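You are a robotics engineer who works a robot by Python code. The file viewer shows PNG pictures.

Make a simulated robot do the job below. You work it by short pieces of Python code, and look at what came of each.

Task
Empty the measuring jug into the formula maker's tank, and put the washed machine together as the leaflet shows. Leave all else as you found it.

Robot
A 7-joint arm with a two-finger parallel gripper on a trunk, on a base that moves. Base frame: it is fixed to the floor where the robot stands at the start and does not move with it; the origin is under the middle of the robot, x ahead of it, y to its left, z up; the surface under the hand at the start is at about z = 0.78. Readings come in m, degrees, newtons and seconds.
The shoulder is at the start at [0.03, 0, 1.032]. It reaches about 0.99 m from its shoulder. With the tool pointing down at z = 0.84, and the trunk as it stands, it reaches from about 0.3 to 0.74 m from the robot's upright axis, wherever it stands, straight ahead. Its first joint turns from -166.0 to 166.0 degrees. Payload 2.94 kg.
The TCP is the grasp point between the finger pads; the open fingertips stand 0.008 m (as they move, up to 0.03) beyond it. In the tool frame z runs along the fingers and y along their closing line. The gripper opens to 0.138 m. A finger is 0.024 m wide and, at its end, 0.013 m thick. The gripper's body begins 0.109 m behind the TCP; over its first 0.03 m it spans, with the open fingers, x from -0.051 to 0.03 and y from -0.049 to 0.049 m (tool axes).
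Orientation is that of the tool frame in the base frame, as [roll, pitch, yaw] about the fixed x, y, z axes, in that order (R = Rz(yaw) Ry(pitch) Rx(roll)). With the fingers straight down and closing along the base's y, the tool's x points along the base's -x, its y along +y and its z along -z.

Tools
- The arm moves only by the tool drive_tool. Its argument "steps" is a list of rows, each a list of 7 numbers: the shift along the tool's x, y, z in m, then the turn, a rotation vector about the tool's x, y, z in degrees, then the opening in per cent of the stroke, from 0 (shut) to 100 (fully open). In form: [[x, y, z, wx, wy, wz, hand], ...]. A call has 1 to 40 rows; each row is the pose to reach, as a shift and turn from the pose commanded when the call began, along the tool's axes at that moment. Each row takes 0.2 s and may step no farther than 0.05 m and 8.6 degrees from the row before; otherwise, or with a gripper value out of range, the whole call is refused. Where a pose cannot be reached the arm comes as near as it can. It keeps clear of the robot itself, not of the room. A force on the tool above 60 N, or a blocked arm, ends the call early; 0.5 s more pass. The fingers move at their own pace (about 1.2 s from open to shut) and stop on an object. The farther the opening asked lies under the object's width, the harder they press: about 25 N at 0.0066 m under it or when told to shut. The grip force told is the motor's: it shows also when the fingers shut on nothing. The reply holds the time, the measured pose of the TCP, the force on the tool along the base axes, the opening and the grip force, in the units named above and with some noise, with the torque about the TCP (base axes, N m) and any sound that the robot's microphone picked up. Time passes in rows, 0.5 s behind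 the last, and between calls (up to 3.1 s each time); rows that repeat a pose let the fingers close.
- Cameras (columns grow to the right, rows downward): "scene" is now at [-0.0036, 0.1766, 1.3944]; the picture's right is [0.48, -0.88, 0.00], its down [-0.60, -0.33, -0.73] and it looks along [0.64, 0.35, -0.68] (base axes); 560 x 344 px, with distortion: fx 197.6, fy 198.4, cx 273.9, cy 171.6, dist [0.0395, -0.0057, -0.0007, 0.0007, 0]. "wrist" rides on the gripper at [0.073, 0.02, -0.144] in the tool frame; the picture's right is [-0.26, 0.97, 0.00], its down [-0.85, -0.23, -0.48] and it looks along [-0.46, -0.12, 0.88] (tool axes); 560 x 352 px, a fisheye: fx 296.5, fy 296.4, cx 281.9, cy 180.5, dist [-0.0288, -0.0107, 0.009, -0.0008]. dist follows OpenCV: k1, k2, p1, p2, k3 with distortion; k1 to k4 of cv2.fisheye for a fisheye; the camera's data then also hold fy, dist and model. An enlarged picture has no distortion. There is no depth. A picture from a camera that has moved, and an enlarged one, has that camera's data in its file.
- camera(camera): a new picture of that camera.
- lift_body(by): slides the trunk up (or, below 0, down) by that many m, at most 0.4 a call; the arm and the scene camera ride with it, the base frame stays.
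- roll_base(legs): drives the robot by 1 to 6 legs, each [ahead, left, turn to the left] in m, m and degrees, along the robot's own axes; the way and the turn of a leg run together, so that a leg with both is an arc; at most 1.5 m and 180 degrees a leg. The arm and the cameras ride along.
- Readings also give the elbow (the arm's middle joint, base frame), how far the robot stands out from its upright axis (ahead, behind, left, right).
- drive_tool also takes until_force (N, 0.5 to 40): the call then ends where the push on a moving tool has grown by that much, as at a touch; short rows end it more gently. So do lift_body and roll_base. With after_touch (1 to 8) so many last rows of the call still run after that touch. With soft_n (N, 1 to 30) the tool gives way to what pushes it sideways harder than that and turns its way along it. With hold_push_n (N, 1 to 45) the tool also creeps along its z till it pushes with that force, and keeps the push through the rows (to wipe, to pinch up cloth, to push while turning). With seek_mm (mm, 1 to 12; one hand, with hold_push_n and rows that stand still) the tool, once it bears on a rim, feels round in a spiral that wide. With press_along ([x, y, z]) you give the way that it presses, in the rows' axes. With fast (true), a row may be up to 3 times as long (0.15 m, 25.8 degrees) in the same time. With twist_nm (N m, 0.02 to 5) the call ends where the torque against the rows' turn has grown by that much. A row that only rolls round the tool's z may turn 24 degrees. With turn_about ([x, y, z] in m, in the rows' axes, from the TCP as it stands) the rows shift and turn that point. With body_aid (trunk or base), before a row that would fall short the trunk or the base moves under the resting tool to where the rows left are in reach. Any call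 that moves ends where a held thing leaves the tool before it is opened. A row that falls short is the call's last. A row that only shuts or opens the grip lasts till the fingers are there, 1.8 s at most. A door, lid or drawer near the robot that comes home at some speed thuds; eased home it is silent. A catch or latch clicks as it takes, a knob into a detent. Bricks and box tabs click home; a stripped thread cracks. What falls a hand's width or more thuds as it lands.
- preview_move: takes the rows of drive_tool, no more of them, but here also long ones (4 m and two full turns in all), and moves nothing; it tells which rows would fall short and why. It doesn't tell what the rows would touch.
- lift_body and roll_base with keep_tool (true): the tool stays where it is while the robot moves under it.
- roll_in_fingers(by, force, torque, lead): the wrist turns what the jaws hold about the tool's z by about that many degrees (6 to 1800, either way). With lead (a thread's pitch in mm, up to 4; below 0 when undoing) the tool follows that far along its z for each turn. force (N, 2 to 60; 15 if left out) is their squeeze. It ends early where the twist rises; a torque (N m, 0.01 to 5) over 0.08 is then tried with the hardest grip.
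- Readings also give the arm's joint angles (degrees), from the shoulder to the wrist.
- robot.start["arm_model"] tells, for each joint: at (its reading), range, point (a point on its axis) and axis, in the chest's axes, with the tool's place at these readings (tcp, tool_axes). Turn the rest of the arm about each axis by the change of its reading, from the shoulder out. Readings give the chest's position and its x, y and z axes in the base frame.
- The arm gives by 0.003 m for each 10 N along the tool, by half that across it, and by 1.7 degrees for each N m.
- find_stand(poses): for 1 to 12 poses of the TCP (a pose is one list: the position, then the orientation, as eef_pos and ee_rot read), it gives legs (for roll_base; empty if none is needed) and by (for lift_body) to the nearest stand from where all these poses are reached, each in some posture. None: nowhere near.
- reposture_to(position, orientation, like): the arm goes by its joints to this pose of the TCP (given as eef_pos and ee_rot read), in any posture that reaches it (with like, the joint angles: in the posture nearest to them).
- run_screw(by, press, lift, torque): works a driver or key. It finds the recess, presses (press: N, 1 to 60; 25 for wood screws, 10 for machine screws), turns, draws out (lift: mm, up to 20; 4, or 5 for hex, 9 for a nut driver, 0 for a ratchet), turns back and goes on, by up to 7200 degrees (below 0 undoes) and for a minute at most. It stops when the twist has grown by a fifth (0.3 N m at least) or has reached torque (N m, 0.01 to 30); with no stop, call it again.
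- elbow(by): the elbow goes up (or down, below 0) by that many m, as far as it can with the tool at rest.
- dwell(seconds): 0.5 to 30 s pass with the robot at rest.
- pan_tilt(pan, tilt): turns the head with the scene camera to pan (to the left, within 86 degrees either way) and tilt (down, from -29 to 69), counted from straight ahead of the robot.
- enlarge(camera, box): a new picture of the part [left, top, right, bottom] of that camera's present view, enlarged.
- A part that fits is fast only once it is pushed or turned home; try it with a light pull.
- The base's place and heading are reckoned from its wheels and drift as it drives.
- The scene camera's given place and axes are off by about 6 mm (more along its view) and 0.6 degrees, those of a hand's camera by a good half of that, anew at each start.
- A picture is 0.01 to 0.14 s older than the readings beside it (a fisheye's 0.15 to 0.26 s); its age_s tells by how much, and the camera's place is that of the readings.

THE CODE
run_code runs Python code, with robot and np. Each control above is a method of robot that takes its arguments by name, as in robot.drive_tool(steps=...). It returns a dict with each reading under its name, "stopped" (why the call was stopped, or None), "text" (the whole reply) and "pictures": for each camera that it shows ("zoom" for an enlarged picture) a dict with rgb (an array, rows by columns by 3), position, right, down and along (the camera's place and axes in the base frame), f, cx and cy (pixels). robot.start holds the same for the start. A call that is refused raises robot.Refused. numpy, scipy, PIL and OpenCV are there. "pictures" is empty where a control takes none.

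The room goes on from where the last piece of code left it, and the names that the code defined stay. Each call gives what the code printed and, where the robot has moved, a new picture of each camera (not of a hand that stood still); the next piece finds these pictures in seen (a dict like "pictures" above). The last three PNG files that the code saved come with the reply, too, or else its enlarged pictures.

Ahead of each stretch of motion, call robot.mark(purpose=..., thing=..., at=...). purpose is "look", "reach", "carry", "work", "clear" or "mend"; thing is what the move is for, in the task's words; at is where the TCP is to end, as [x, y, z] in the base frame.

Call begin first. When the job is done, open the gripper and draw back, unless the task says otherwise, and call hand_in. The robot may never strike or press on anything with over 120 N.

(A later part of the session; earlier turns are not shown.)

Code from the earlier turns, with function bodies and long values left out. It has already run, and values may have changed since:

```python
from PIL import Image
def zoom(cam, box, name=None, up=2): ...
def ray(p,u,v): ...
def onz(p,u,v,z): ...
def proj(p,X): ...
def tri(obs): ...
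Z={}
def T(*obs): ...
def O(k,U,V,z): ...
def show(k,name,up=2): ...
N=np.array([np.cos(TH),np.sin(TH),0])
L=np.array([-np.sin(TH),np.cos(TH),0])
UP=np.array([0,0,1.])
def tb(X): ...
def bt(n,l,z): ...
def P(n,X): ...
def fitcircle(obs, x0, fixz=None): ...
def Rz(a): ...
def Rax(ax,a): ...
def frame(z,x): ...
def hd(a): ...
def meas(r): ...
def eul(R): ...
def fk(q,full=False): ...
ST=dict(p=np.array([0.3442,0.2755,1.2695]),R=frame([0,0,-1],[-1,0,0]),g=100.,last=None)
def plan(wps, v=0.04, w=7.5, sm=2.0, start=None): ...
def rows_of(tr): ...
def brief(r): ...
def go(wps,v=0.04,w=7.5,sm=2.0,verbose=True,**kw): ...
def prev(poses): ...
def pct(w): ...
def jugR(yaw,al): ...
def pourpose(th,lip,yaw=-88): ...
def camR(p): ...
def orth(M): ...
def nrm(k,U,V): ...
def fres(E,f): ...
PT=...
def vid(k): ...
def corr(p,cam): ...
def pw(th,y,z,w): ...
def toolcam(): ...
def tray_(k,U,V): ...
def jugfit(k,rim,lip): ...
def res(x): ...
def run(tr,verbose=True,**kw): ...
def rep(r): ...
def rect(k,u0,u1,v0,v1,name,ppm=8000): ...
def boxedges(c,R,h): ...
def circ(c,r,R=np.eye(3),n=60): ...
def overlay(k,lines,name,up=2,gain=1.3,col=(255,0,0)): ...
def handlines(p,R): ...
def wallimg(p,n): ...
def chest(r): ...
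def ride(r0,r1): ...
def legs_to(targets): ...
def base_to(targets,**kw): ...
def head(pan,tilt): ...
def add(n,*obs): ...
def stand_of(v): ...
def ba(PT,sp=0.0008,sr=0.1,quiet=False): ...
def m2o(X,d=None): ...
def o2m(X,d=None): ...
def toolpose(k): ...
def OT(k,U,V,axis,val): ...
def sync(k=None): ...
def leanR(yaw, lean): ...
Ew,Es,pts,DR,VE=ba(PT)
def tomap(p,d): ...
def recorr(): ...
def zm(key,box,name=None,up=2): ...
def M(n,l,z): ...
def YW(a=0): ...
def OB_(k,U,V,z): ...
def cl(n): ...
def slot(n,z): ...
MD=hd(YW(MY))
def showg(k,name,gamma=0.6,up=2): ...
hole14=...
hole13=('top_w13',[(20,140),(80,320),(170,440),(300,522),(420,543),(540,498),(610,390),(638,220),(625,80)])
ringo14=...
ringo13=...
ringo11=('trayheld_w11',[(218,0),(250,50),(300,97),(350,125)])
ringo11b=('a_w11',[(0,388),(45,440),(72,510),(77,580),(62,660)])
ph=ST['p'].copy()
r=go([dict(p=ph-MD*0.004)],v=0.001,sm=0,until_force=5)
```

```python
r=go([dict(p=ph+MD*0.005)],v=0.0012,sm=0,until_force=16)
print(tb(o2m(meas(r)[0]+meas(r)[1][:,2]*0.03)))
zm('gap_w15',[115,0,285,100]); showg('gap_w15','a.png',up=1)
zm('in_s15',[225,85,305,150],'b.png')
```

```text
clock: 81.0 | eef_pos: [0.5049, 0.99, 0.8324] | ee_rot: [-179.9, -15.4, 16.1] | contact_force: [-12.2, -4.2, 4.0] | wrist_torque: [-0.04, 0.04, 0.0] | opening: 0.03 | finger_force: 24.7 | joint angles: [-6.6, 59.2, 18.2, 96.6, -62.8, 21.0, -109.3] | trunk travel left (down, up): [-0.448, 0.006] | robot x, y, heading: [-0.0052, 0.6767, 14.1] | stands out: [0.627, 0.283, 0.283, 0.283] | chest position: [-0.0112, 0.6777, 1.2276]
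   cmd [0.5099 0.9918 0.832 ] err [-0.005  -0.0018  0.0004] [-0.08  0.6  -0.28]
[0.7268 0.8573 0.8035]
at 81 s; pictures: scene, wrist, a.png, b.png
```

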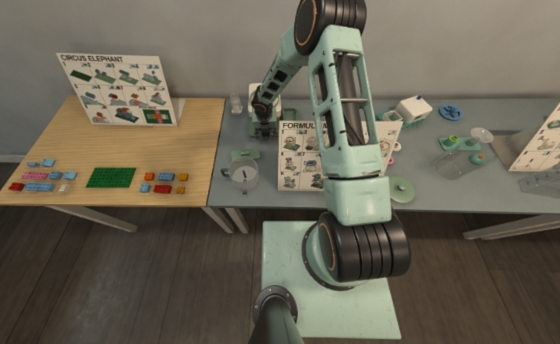

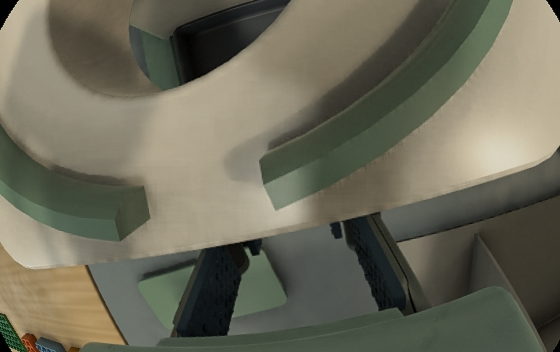

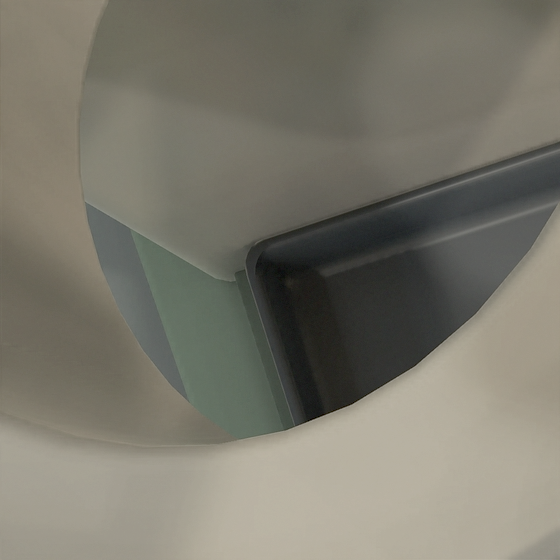

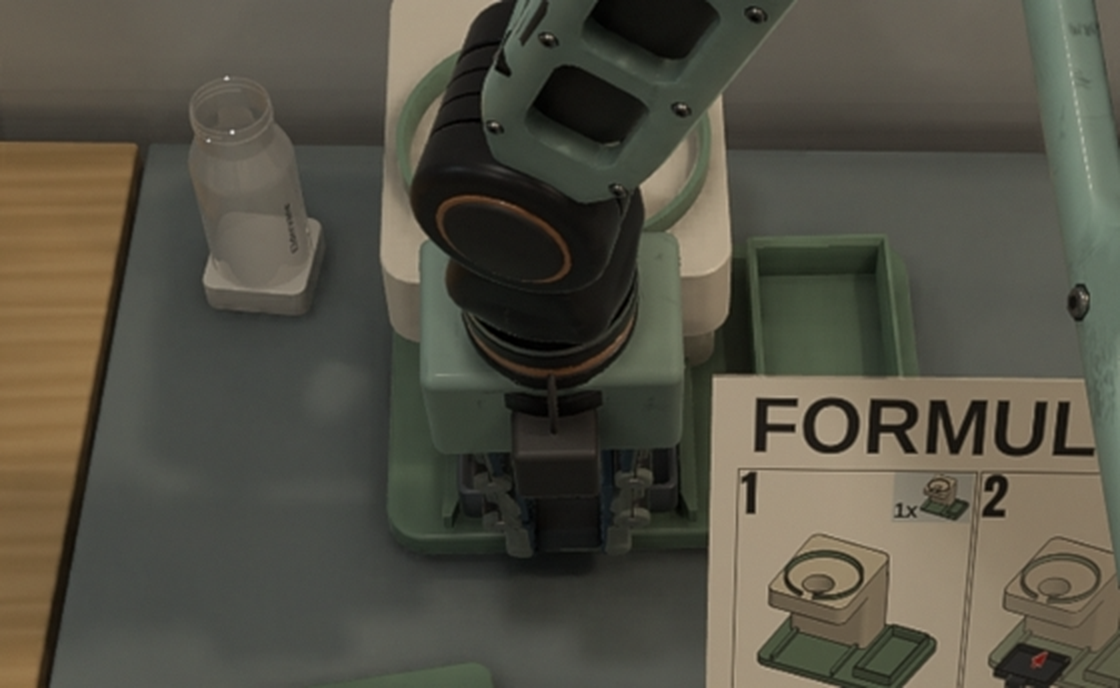

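```python
P('FR',T(('tank_s0',914,583),('tank_s1',903,585),('tank_w1',305,562)))
P('BL',T(('tank_s0',568,343),('tank_s1',568,305),('body_w7',427,128),('jug_w2',487,101),('pour_w3',222,100)))
P('FL',T(('tank_s0',637,513),('tank_s1',628,508),('tank_w1',515,458)))
print('BR',OB_('tank_s1',829,371,0.797))
P('ribR front',T(('tank_s0',855,500),('tank_s1',843,503),('tank_w1',372,605)))
P('ribR back',T(('tank_s0',808,406),('tank_s1',812,395)))
P('ribL back',T(('body_w7',486,65),('jug_w2',507,51),('tank_s0',650,370)))
P('ribL front',T(('jug_w2',562,33),('tank_w1',497,552),('tank_s0',692,460)))
print('tank corners',[tb([x,y,0]) for x,y in [(0.4935,-0.2123),(0.5514,-0.2106)]])
def crop(k,box,name,up=4,gamma=0.7):
    im=(255*(Z[k]['rgb']/255.)**gamma).astype(np.uint8); im=Image.fromarray(im).crop([b//2 for b in box]); im.resize((im.width*up, im.height*up), Image.LANCZOS).save(name)
crop('body_w7',[380,0,700,260],'a.png',6); crop('tank_s1',[540,280,940,620],'b.png',5)
```

```text
FR [ 0.5426 -0.318   0.7927] tb [ 0.4533 -0.4359  0.7927] [0.0002, 0.0002, 0.0004]
BL [ 0.6005 -0.2167  0.7931] tb [ 0.5333 -0.3509  0.7931] [0.0037, 0.0005, 0.001, 0.0014, 0.0039]
FL [ 0.5259 -0.2335  0.7924] tb [ 0.4569 -0.3498  0.7924] [0.0007, 0.0005, 0.0011]
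BR [ 0.529  -0.4361  0.797 ]
ribR front [ 0.5563 -0.2942  0.8068] tb [ 0.4722 -0.4159  0.8068] [0.0015, 0.0009, 0.0011]
ribR back [ 0.5904 -0.2844  0.8129] tb [ 0.5077 -0.4144  0.8129] [0.0003, 0.0003]
ribL back [ 0.5836 -0.236   0.8089] tb [ 0.5124 -0.3657  0.8089] [0.0011, 0.0011, 0.0005]
ribL front [ 0.5484 -0.2451  0.8062] tb [ 0.476  -0.3663  0.8062] [0.0007, 0.0007, 0.001]
tank corners [array([ 0.4303, -0.3216,  0.    ]), array([ 0.487 , -0.3335,  0.    ])]
at 81 s; pictures: a.png, b.png
```

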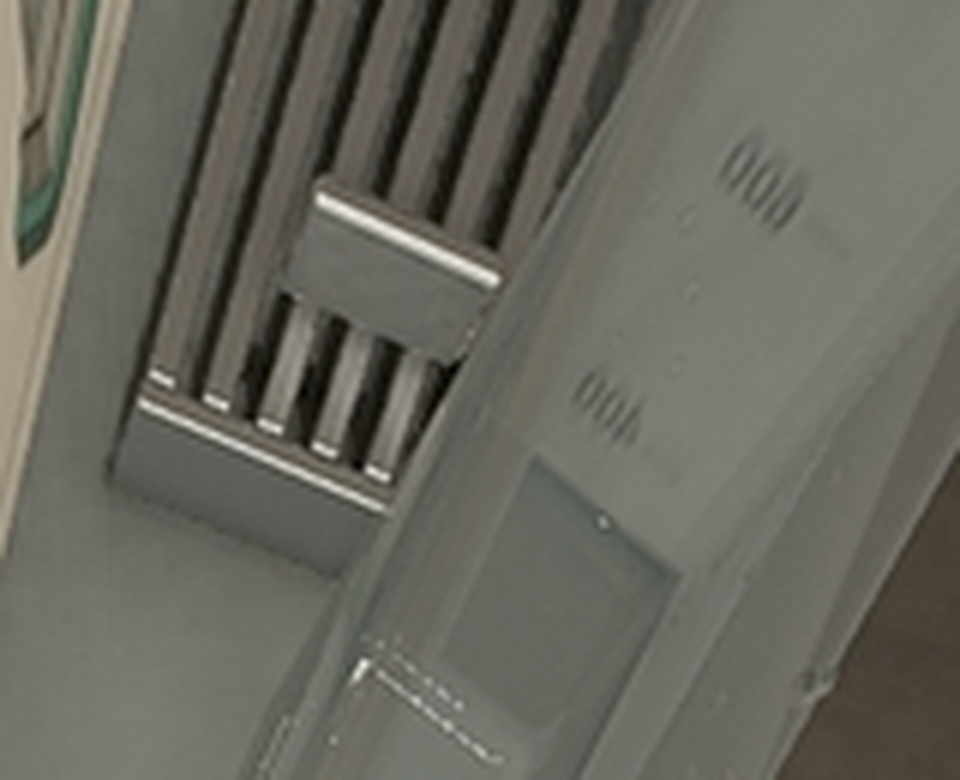

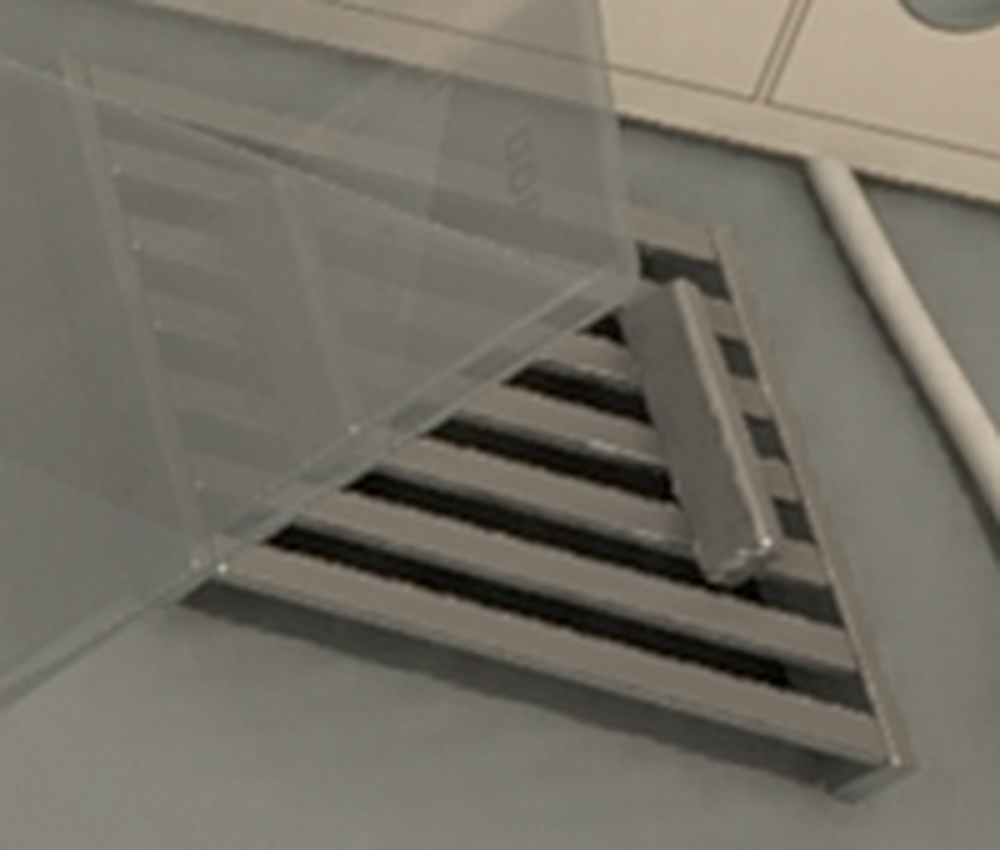

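```python
robot.mark(purpose="clear", thing="drip tray", at=M(0.63,0.86,1.12).tolist())
p0=ST['p']-MD*0.0048
Rgr=leanR(YW(0),50)
tr=[(p0,ST['R'],pct(0.018)),(p0,ST['R'],pct(0.044))]+plan([dict(p=p0-MD*0.04+UP*0.02+L*0.003,v=0.015),dict(p=M(0.655,0.88,0.93),g=pct(0.03)),dict(p=M(0.64,0.88,1.03),R=leanR(YW(0),30)),dict(p=M(0.64,0.86,1.12),R=Rgr,g=pct(0.02))],start=(p0,ST['R'],pct(0.044)),v=0.03,w=6)
r=run(tr)
zm('m_s16',[235,80,305,142],'a.png')
zm('m_w16',[150,0,450,260],'b.png')
```

```text
clock: 85.2 | eef_pos: [0.4281, 0.9741, 1.1202] | ee_rot: [-179.6, -49.9, 12.7] | contact_force: [-0.3, 0.1, 0.7] | wrist_torque: [0.03, -0.03, 0.02] | opening: 0.0191 | finger_force: 0.1 | joint angles: [-29.7, 11.3, 6.1, 137.0, -111.9, 30.5, -40.1] | trunk travel left (down, up): [-0.448, 0.006] | robot x, y, heading: [-0.0051, 0.6768, 14.1] | stands out: [0.527, 0.283, 0.283, 0.283] | chest position: [-0.0084, 0.6785, 1.2262]
   cmd [0.4276 0.9746 1.12  ] err [ 0.0005 -0.0005  0.0002] [ 0.23  0.16 -0.5 ]
at 85 s; pictures: scene, wrist, a.png, b.png
```

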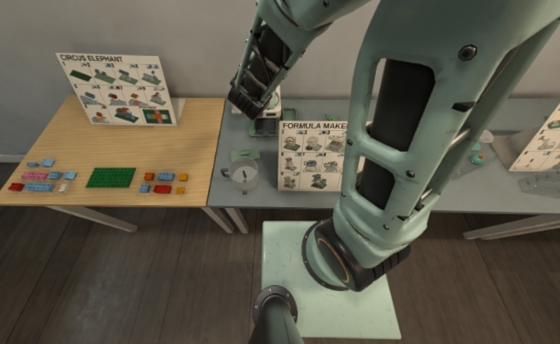

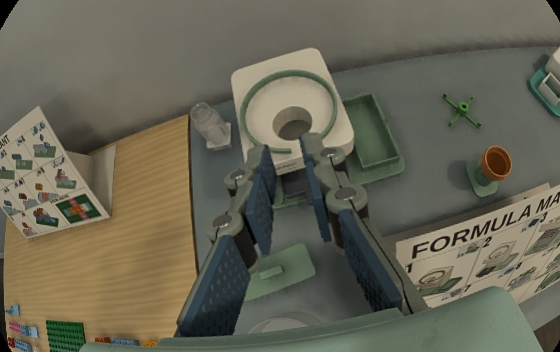

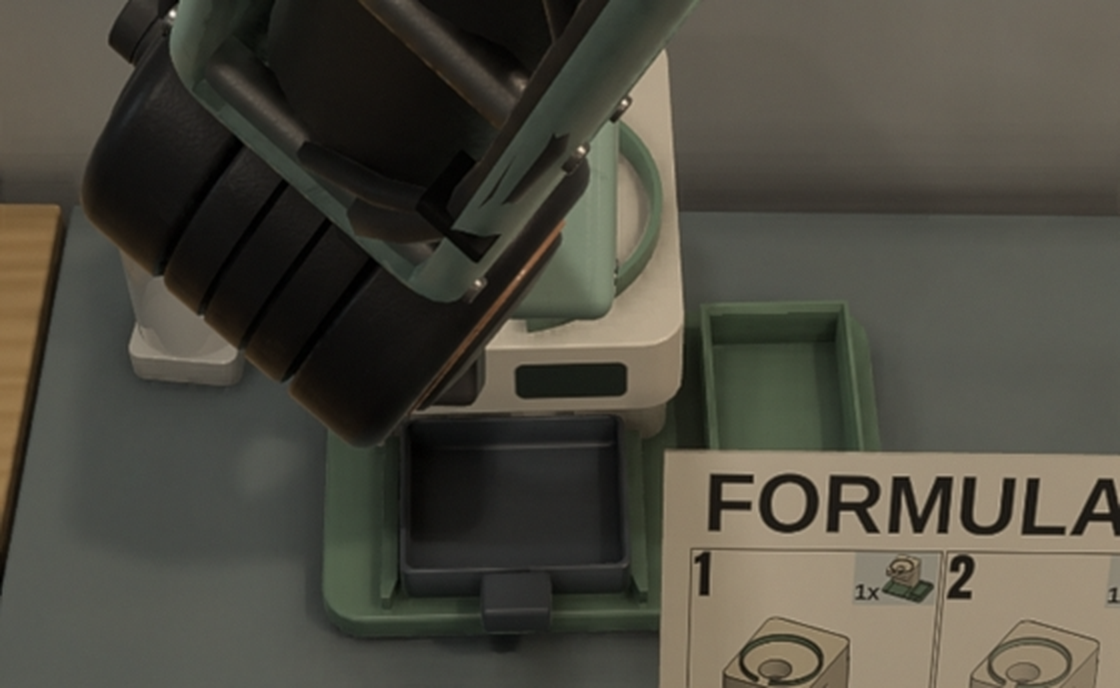

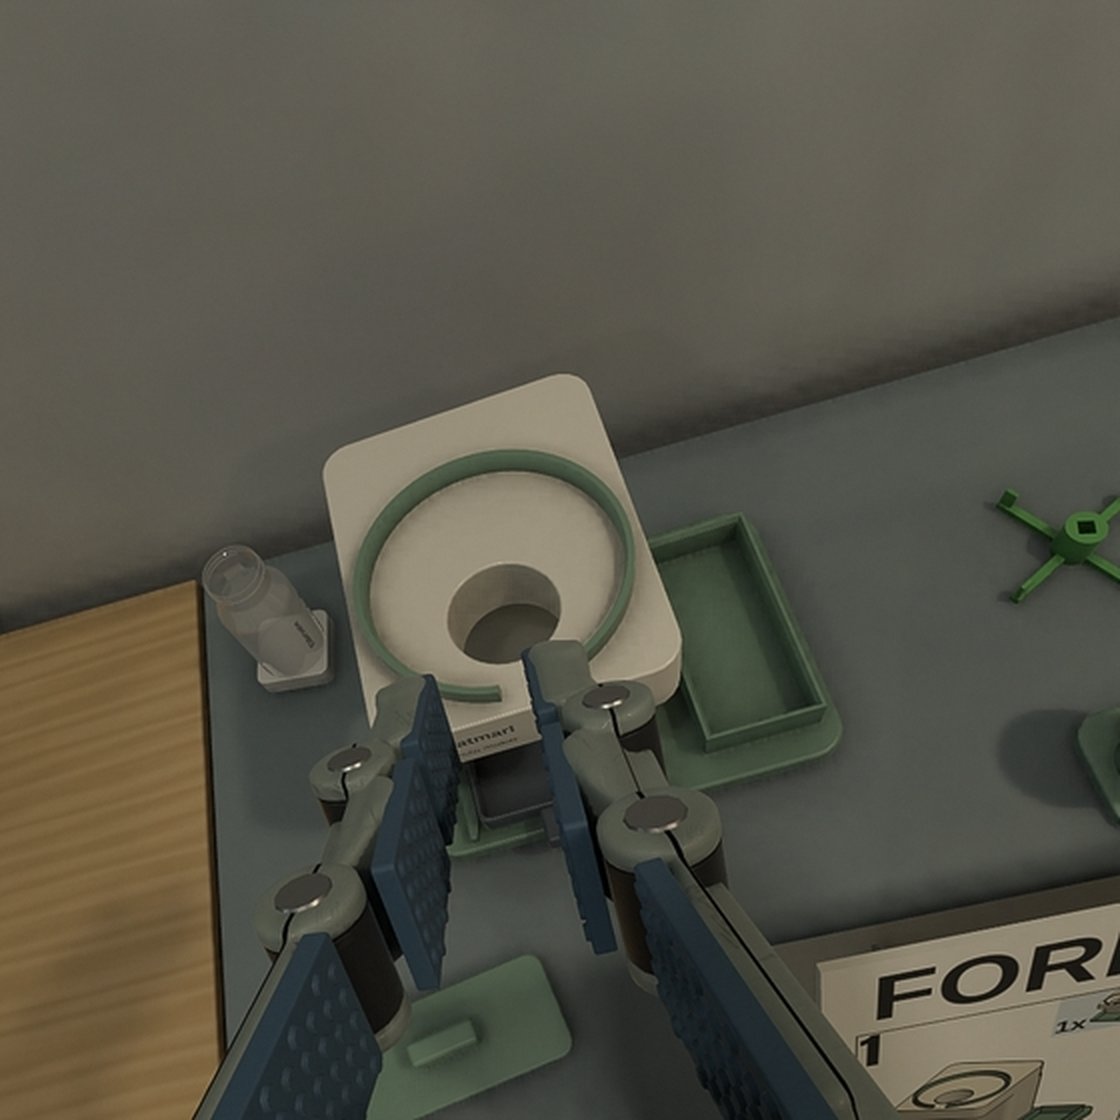

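```python
zm('ring_w16',[228,55,410,190],'a.png')
zm('sf_w16',[430,80,530,200],'b.png')
# preview of the grasp, in coordinates relative to the planned stand
c,h=chest(ST['last']); tgt=M(-0.08,-0.54,0); tgt[2]=c[2]; D=Rz(h-13.5)
rel=lambda X: c+D@(X-tgt)
tipg=M(0.499,-0.366,0.805); pgr=tipg-Rgr[:,2]*0.03
prev([(rel(pgr-N*0.06+UP*0.07),D@Rgr),(rel(pgr),D@Rgr)])
robot.mark(purpose="reach", thing="drip tray grate", at=pgr.tolist())
r=base_to([(M(-0.08,-0.54,0),13.5)])
zm('g_w17',[130,60,500,330],'c.png')
```

```text
every row is in reach
legs [[-0.234 -1.213 -0.629]]
clock: 96.1 | eef_pos: [0.501, -0.2618, 1.1201] | ee_rot: [-179.7, -50.1, 11.3] | contact_force: [-0.3, 0.0, -0.4] | wrist_torque: [-0.04, -0.03, -0.02] | opening: 0.0191 | finger_force: 0.1 | joint angles: [-29.7, 11.3, 6.1, 136.9, -111.9, 30.4, -40.1] | trunk travel left (down, up): [-0.447, 0.006] | robot x, y, heading: [0.0563, -0.5445, 12.6] | stands out: [0.527, 0.283, 0.283, 0.283] | chest position: [0.056, -0.5459, 1.2261]
   cmd [ 0.4993 -0.2609  1.1199] err [ 0.0017 -0.0009  0.0002] [ 0.21 -0.06 -0.53]
   stand [-0.073  -0.5439  1.2261] 12.685414291658772
at 96 s; pictures: scene, wrist, a.png, b.png, c.png
```

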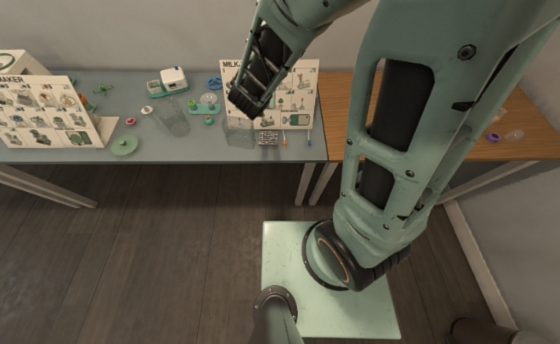

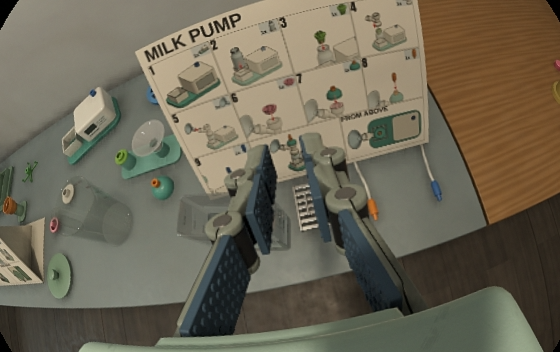

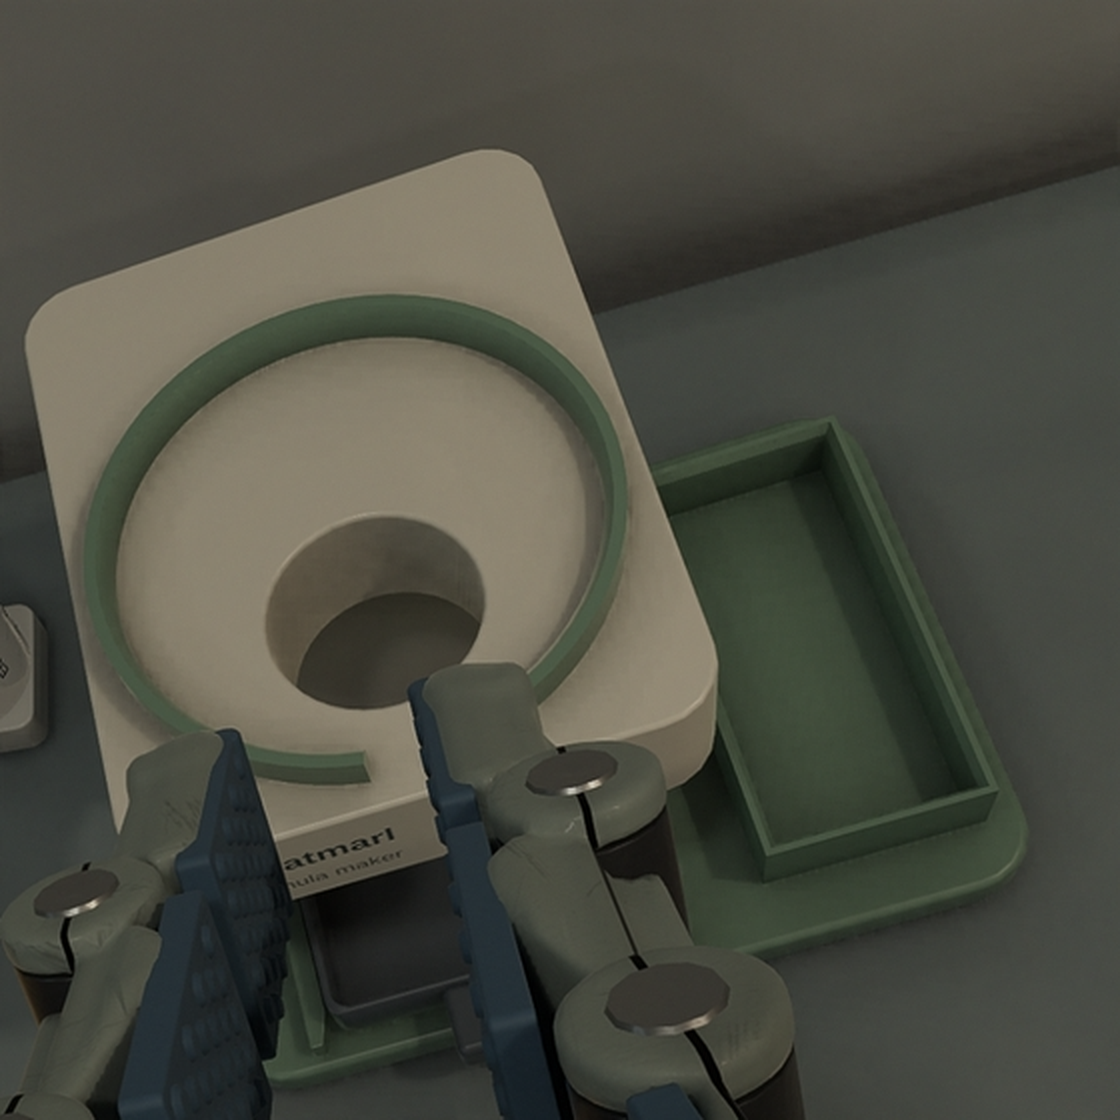

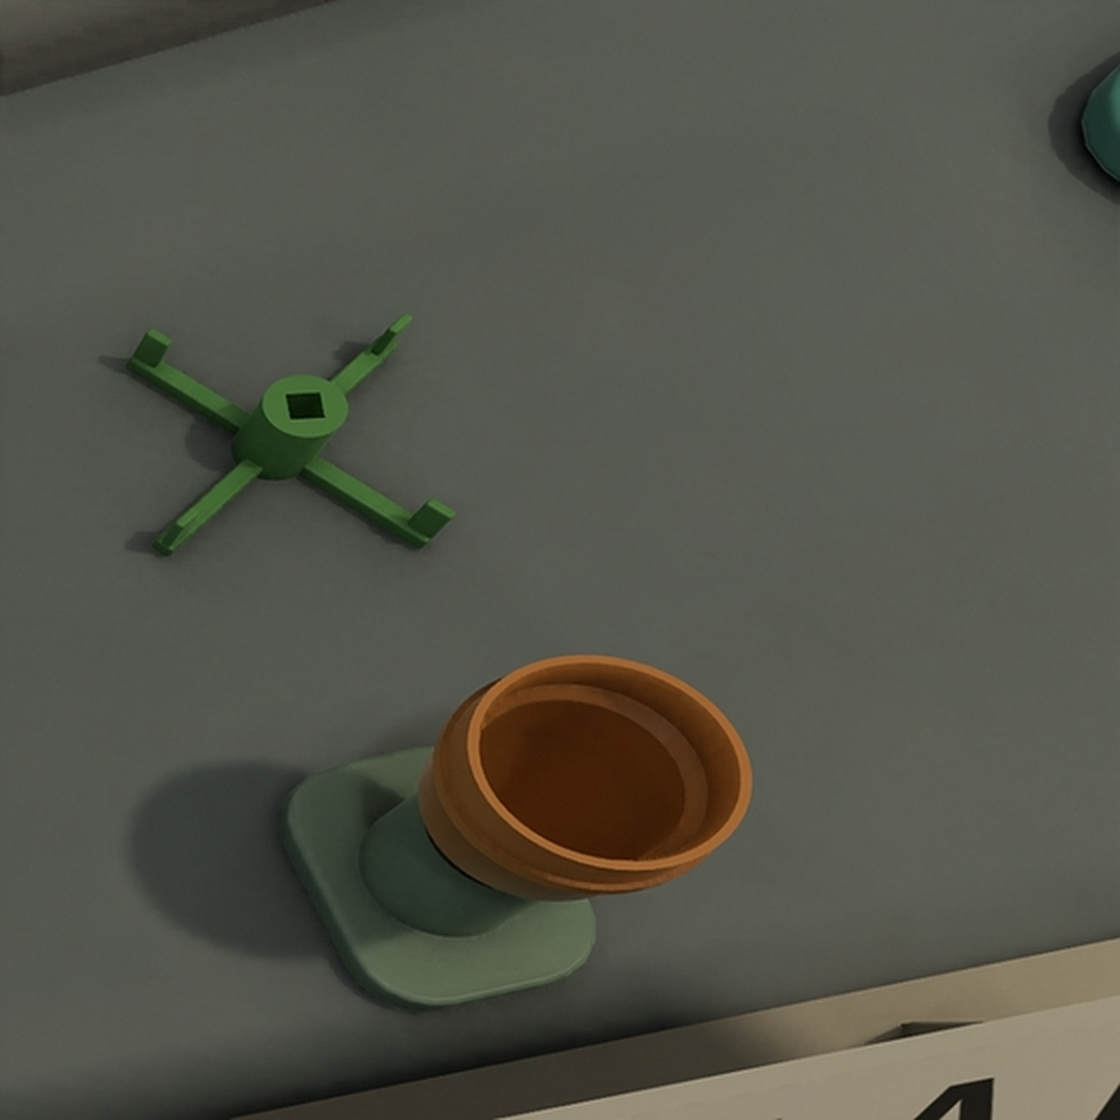

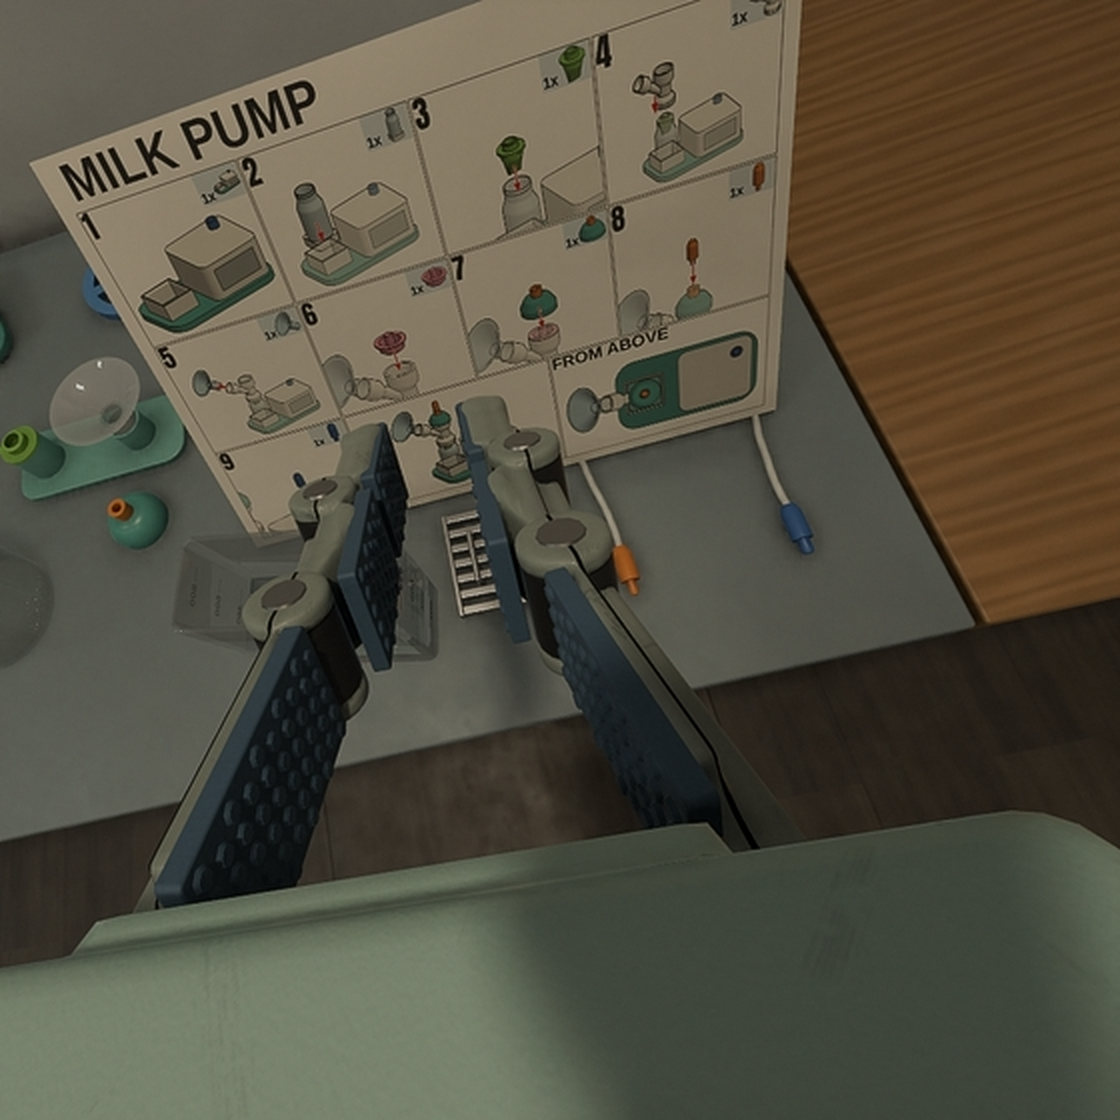

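```python
zm('g_s17',[220,112,300,155],'a.png')
zm('g2_w17',[255,170,345,260],'b.png')
STAND=[8,11,17]; DR=np.vstack([DR,DR[-1]])
add('stir',('sf_w16',306,405)); add('funnel',('sf_w16',609,763)); add('sockBR',('ring_w16',833,417)); add('sockFR',('ring_w16',998,790)); add('lTL',('m_w16',817,963))
add('nub',('g_w17',116,508)); add('green',('g_w17',14,440)); add('l2BL',('g_w17',256,547))
add('l2TL',('g_w17',29,162),('leaf2_s1',432,51),('hand_s7',854,442))
add('l2BR',('g_w17',776,410),('leaf2_s1',897,505))
Ew,Es,pts,DR,VE=ba(PT,quiet=True); recorr()
```

```text
wrist [-0.0009 -0.0033  0.0023] [ 0.3371 -0.1865 -0.1293] sd [0.0002 0.0005 0.001 ] [0.0647 0.0662 0.0484]
scene [-0.0005  0.0056 -0.0084] [-0.1493 -0.1395 -0.0159] sd [0.0015 0.002  0.0018] [0.1263 0.098  0.0906] rms 0.5329985231693962
drift [[ 0.      0.      0.    ]
 [-0.0036  0.0007  0.0229]
 [ 0.005  -0.0106 -0.0521]
 [ 0.0104  0.0089 -0.1645]]
outliers []
at 96 s; pictures: a.png, b.png
```

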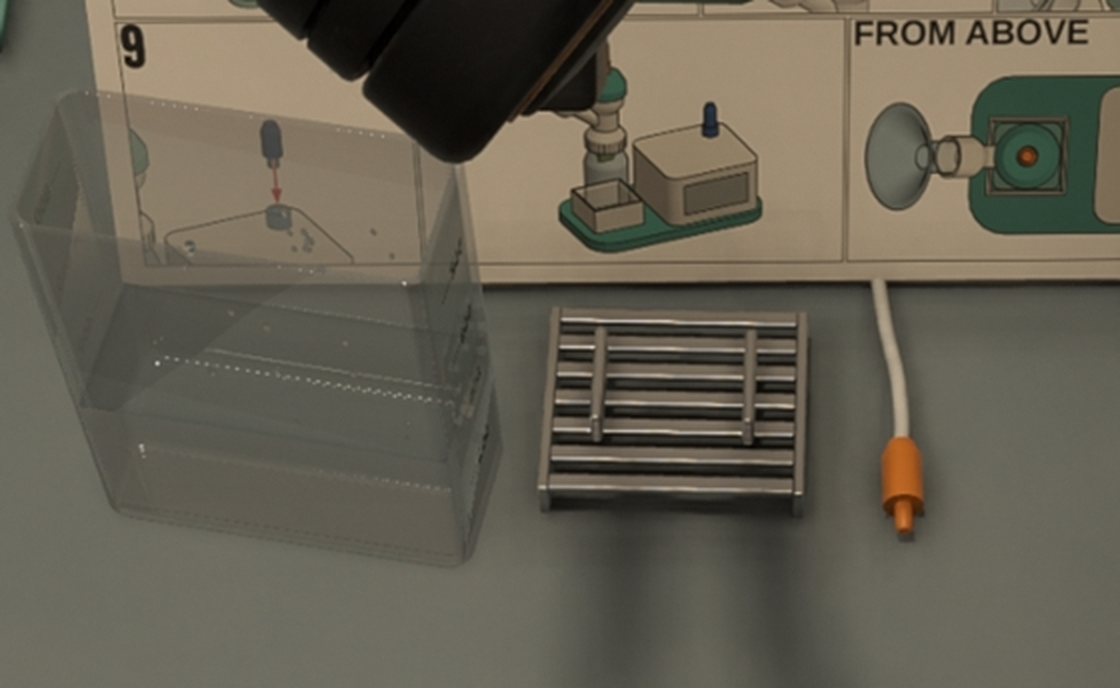

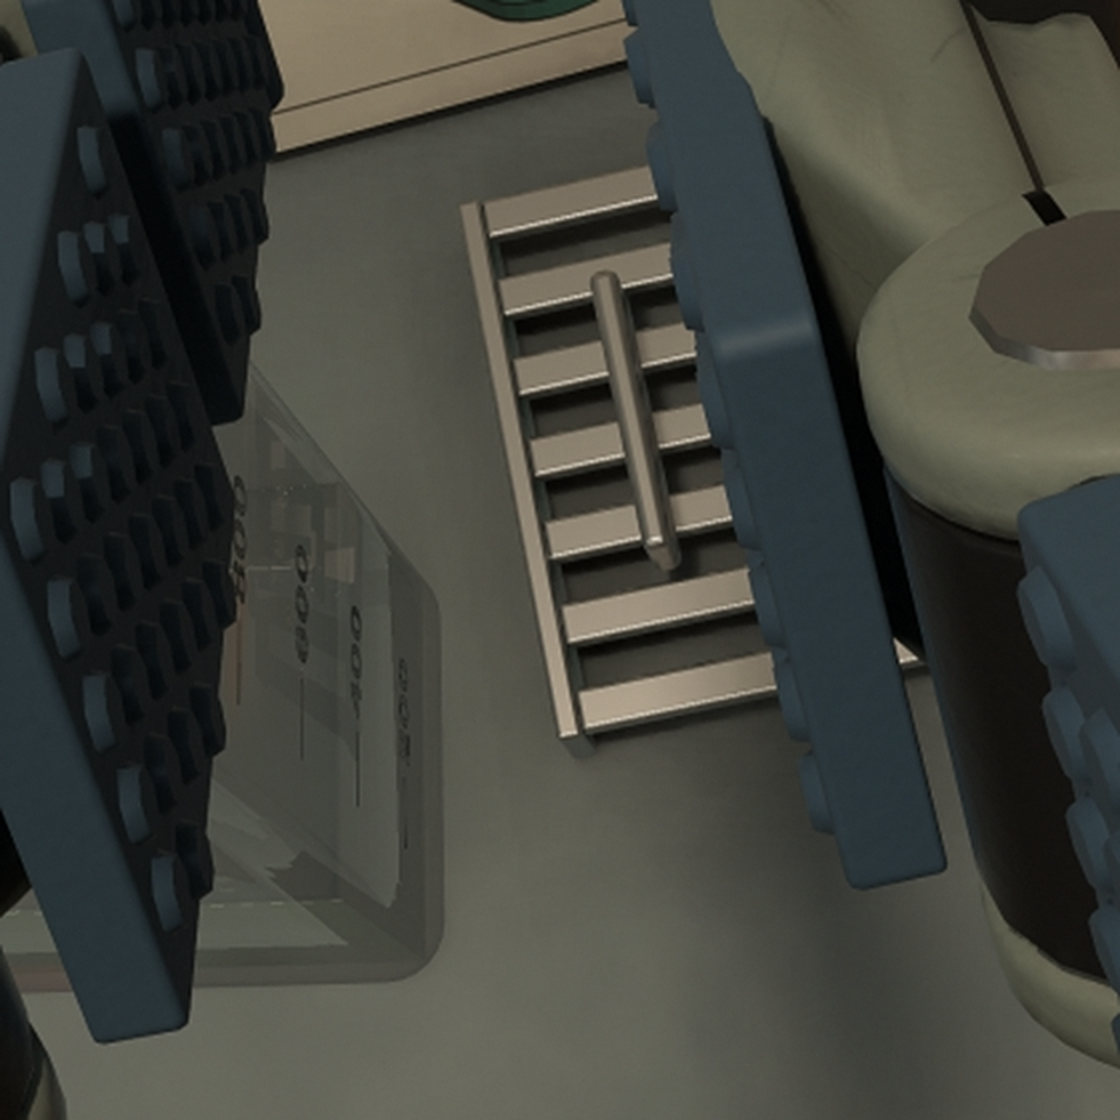

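```python
for n,a,b in [('FLtop',(544,487),(568,735)),('BLtop',(556,308),(471,205)),('ribF',(597,421),(655,543)),('ribB',(601,329),(603,275)),('FLbot',(545,509),(582,754))]:
    P(n,T(('g_s17',*a),('g2_w17',*b)))
for n,(U,V,z) in dict(FL=(568,735,.794),BL=(471,205,.794),ribF=(655,543,.807),ribB=(603,275,.807),FLb=(582,754,.781),tankB=(440,610,.781),tankF=(444,935,.781)).items(): print(n,OB_('g2_w17',U,V,z))
for n,(U,V,z) in dict(FL=(539,487,.794),BL=(551,308,.794),FR=(804,492,.794),BR=(808,313,.794),ribR=(748,425,.807),ribL=(597,421,.807),tankB=(503,440,.781),tankF=(472,560,.781)).items(): print(n,OB_('g_s17',U,V,z))
print('knuckles',OT('m_w16',256,905,0,0.012),OT('m_w16',721,822,0,0.012),OT('m_w16',310,770,0,0.012),OT('m_w16',653,700,0,0.012),'prox',OT('m_w16',190,1118,0,0.01),OT('m_w16',900,1118,0,0.01),OT('g_w17',797,843,0,0.01),'tip',OT('ring_w16',237,730,0,0.0114),OT('ring_w16',410,682,0,0.0114))
```

```text
FLtop [ 0.5242 -0.2318  0.798 ] tb [ 0.4556 -0.3478  0.798 ] [0.0013, 0.0013]
BLtop [ 0.5997 -0.2166  0.7982] tb [ 0.5326 -0.3506  0.7982] [0.0007, 0.0007]
ribF [ 0.5479 -0.2448  0.8079] tb [ 0.4756 -0.3659  0.8079] [0.0014, 0.0014]
ribB [ 0.5846 -0.2374  0.8105] tb [ 0.513  -0.3673  0.8105] [0.0008, 0.0008]
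FLbot [ 0.5239 -0.2317  0.7854] tb [ 0.4554 -0.3476  0.7854] [0.001, 0.001]
FL [ 0.4565 -0.3461  0.794 ]
BL [ 0.5342 -0.3494  0.794 ]
ribF [ 0.4759 -0.3645  0.807 ]
ribB [ 0.5143 -0.3662  0.807 ]
FLb [ 0.4564 -0.3461  0.781 ]
tankB [ 0.4811 -0.331   0.781 ]
tankF [ 0.4367 -0.3221  0.781 ]
FL [ 0.4584 -0.347   0.794 ]
BL [ 0.536  -0.3492  0.794 ]
FR [ 0.4554 -0.4375  0.794 ]
BR [ 0.5328 -0.4403  0.794 ]
ribR [ 0.474  -0.4186  0.807 ]
ribL [ 0.4762 -0.3672  0.807 ]
tankB [ 0.4881 -0.3327  0.781 ]
tankF [ 0.4374 -0.3238  0.781 ]
knuckles [ 0.012  -0.0319 -0.0478] [ 0.012   0.0317 -0.0527] [ 0.012  -0.0315 -0.0073] [ 0.012   0.0307 -0.0129] prox [ 0.01   -0.0315 -0.082 ] [ 0.01    0.0345 -0.096 ] [ 0.01    0.0349 -0.1038] tip [ 0.0114 -0.0101  0.028 ] [0.0114 0.01   0.0292]
at 96 s; pictures: none, as the robot has not moved
```

```python
Rgr=leanR(YW(-2.4+0.4),50); tz=Rgr[:,2]*0.03
r=go([dict(p=M(0.465,-0.385,0.96)-tz,R=Rgr,g=pct(0.015)),dict(p=M(0.478,-0.380,0.87)-tz,v=0.03),dict(p=M(0.488,-0.3675,0.83)-tz,v=0.012)])
zm('g_w18',[220,110,390,260],'a.png')
zm('g_s18',[225,115,305,175],'b.png')
```

```text
clock: 99.2 | eef_pos: [0.5484, -0.2385, 0.8484] | ee_rot: [-179.8, -49.9, 10.8] | contact_force: [-0.4, 1.1, 0.2] | wrist_torque: [-0.02, 0.06, -0.01] | opening: 0.0162 | finger_force: 0.1 | joint angles: [-24.5, 61.2, 8.3, 118.9, -144.9, 53.7, -7.8] | trunk travel left (down, up): [-0.447, 0.006] | robot x, y, heading: [0.0563, -0.5446, 12.6] | stands out: [0.578, 0.283, 0.283, 0.283] | chest position: [0.056, -0.5463, 1.2261]
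   cmd [ 0.5463 -0.239   0.8493] err [ 0.0021  0.0005 -0.0009] [ 0.11  0.12 -0.38]
at 99 s; pictures: scene, wrist, a.png, b.png
```

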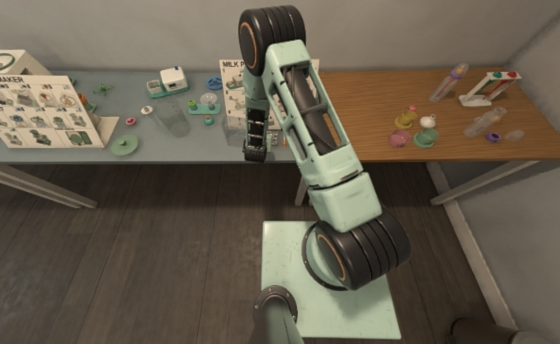

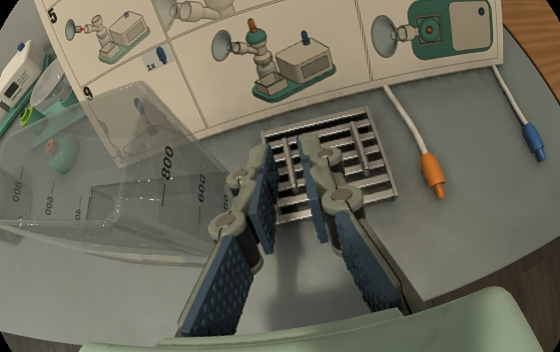

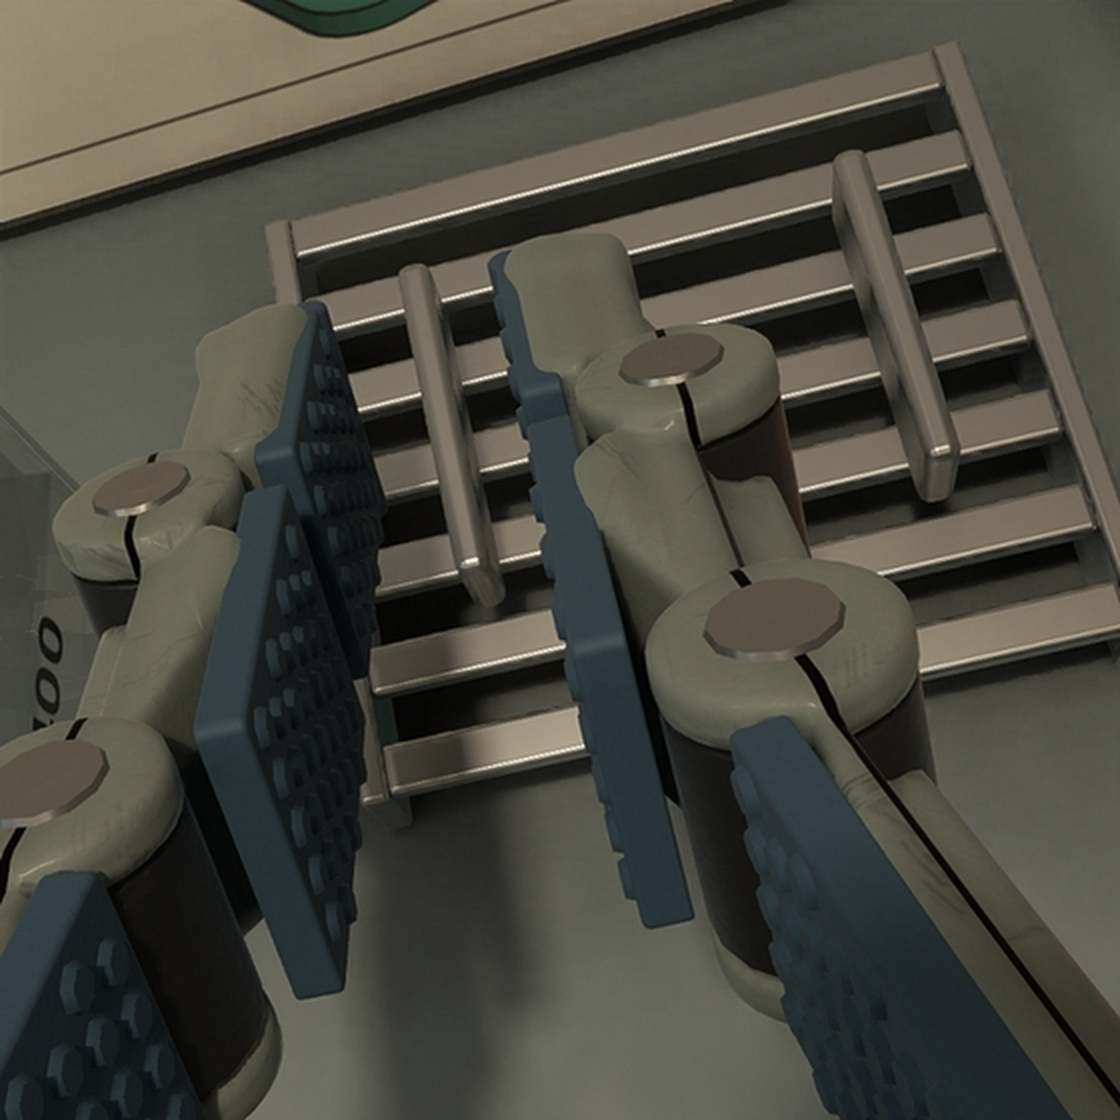

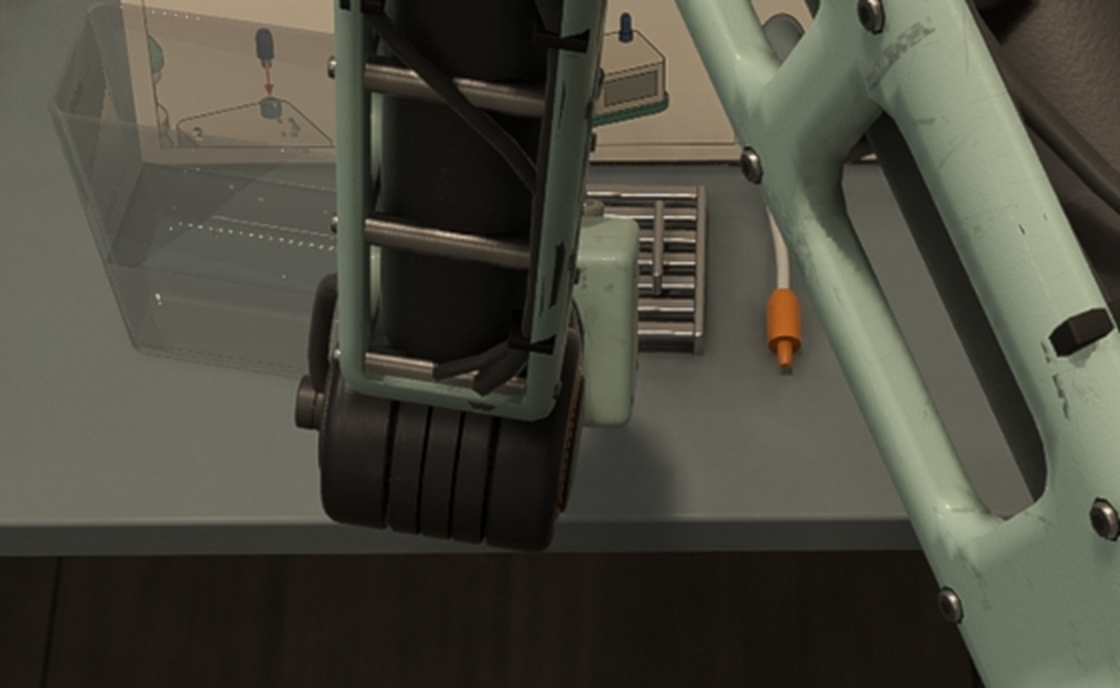

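```python
G={}
for n,a,b,c in [('FLtop',(544,487),(568,735),(374,800)),('BLtop',(556,308),(471,205),(276,223)),('ribF',(597,421),(655,543),(473,563)),('ribB',(601,329),(603,275),(412,267)),('FLbot',(545,509),(582,754),(402,828))]:
    X=T(('g_s17',*a),('g2_w17',*b),('g_w18',*c)); P(n,X)
for n,(U,V,z) in dict(FL=(362,803,.7945),BL=(265,226,.7945),BR=(957,41,.7945),ribF=(473,563,.808),ribB=(412,267,.808),ribRF=(942,450,.808),ribRB=(849,151,.808),FLb=(402,828,.781),ribFb=(493,604,.7945)).items(): G[n]=OB_('g_w18',U,V,z); print(n,G[n])
tipa=tb(o2m(toolpose('g_w18')[0]+tz)); print('tip actual',tipa,'cmd',tb(o2m(ST['p']+tz)))
rc=(G['ribF']+G['ribB'])/2
tgt=np.array([rc[0]+0.005,rc[1],0.8055]); print(tgt)
pgr=ST['p']+bt(*(tgt-tipa))
if abs(tgt[1]-tipa[1])<0.004:
    r=go([dict(p=pgr)],v=0.005,sm=0,until_force=4)
    if not r['stopped']: r=run([(pgr,Rgr,0.)])
    zm('g_w19',[215,90,425,260],'a.png')
```

```text
FLtop [ 0.5249 -0.2318  0.797 ] tb [ 0.4563 -0.3479  0.797 ] [0.001, 0.0016, 0.0006]
BLtop [ 0.6001 -0.2168  0.798 ] tb [ 0.5329 -0.3509  0.798 ] [0.0004, 0.0011, 0.0008]
ribF [ 0.5487 -0.2448  0.8072] tb [ 0.4764 -0.3661  0.8072] [0.0011, 0.0017, 0.0009]
ribB [ 0.5848 -0.2376  0.8107] tb [ 0.5132 -0.3676  0.8107] [0.0006, 0.0012, 0.0008]
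FLbot [ 0.5244 -0.232   0.7846] tb [ 0.4558 -0.348   0.7846] [0.0005, 0.0015, 0.0009]
FL [ 0.4574 -0.3466  0.7945]
BL [ 0.5357 -0.3495  0.7945]
BR [ 0.5323 -0.4399  0.7945]
ribF [ 0.4769 -0.3666  0.808 ]
ribB [ 0.5154 -0.368   0.808 ]
ribRF [ 0.475  -0.4185  0.808 ]
ribRB [ 0.5136 -0.4202  0.808 ]
FLb [ 0.4567 -0.3483  0.781 ]
ribFb [ 0.4765 -0.3666  0.7945]
tip actual [ 0.4889 -0.3693  0.8305] cmd [ 0.488  -0.3675  0.83  ]
[ 0.5011 -0.3673  0.8055]
clock: 100.8 | eef_pos: [0.5593, -0.2344, 0.8246] | ee_rot: [-179.8, -49.9, 10.8] | contact_force: [0.7, 0.1, -0.2] | wrist_torque: [0.01, 0.0, 0.02] | opening: 0.0162 | finger_force: 0.3 | joint angles: [-24.4, 65.3, 7.8, 114.4, -145.6, 53.2, -8.0] | trunk travel left (down, up): [-0.447, 0.006] | robot x, y, heading: [0.0563, -0.5445, 12.6] | stands out: [0.59, 0.283, 0.283, 0.283] | chest position: [0.0561, -0.5463, 1.2261]
   cmd [ 0.5577 -0.2342  0.8242] err [ 0.0016 -0.0002  0.0004] [ 0.11  0.12 -0.38]
clock: 101.5 | eef_pos: [0.5591, -0.2345, 0.8248] | ee_rot: [-179.8, -50.0, 10.7] | contact_force: [0.6, 0.8, 0.7] | mean force: [0.08, 0.35, -0.12] | wrist_torque: [0.0, -0.05, 0.0] | opening: 0.0043 | finger_force: 23.2 | joint angles: [-24.4, 65.3, 7.8, 114.4, -145.6, 53.3, -8.0] | trunk travel left (down, up): [-0.447, 0.006] | robot x, y, heading: [0.0563, -0.5445, 12.6] | stands out: [0.589, 0.283, 0.283, 0.283] | chest position: [0.056, -0.5463, 1.2261]
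   cmd [ 0.5577 -0.2342  0.8242] err [ 0.0014 -0.0003  0.0006] [ 0.13  0.02 -0.48]
at 102 s; pictures: scene, wrist, a.png
```

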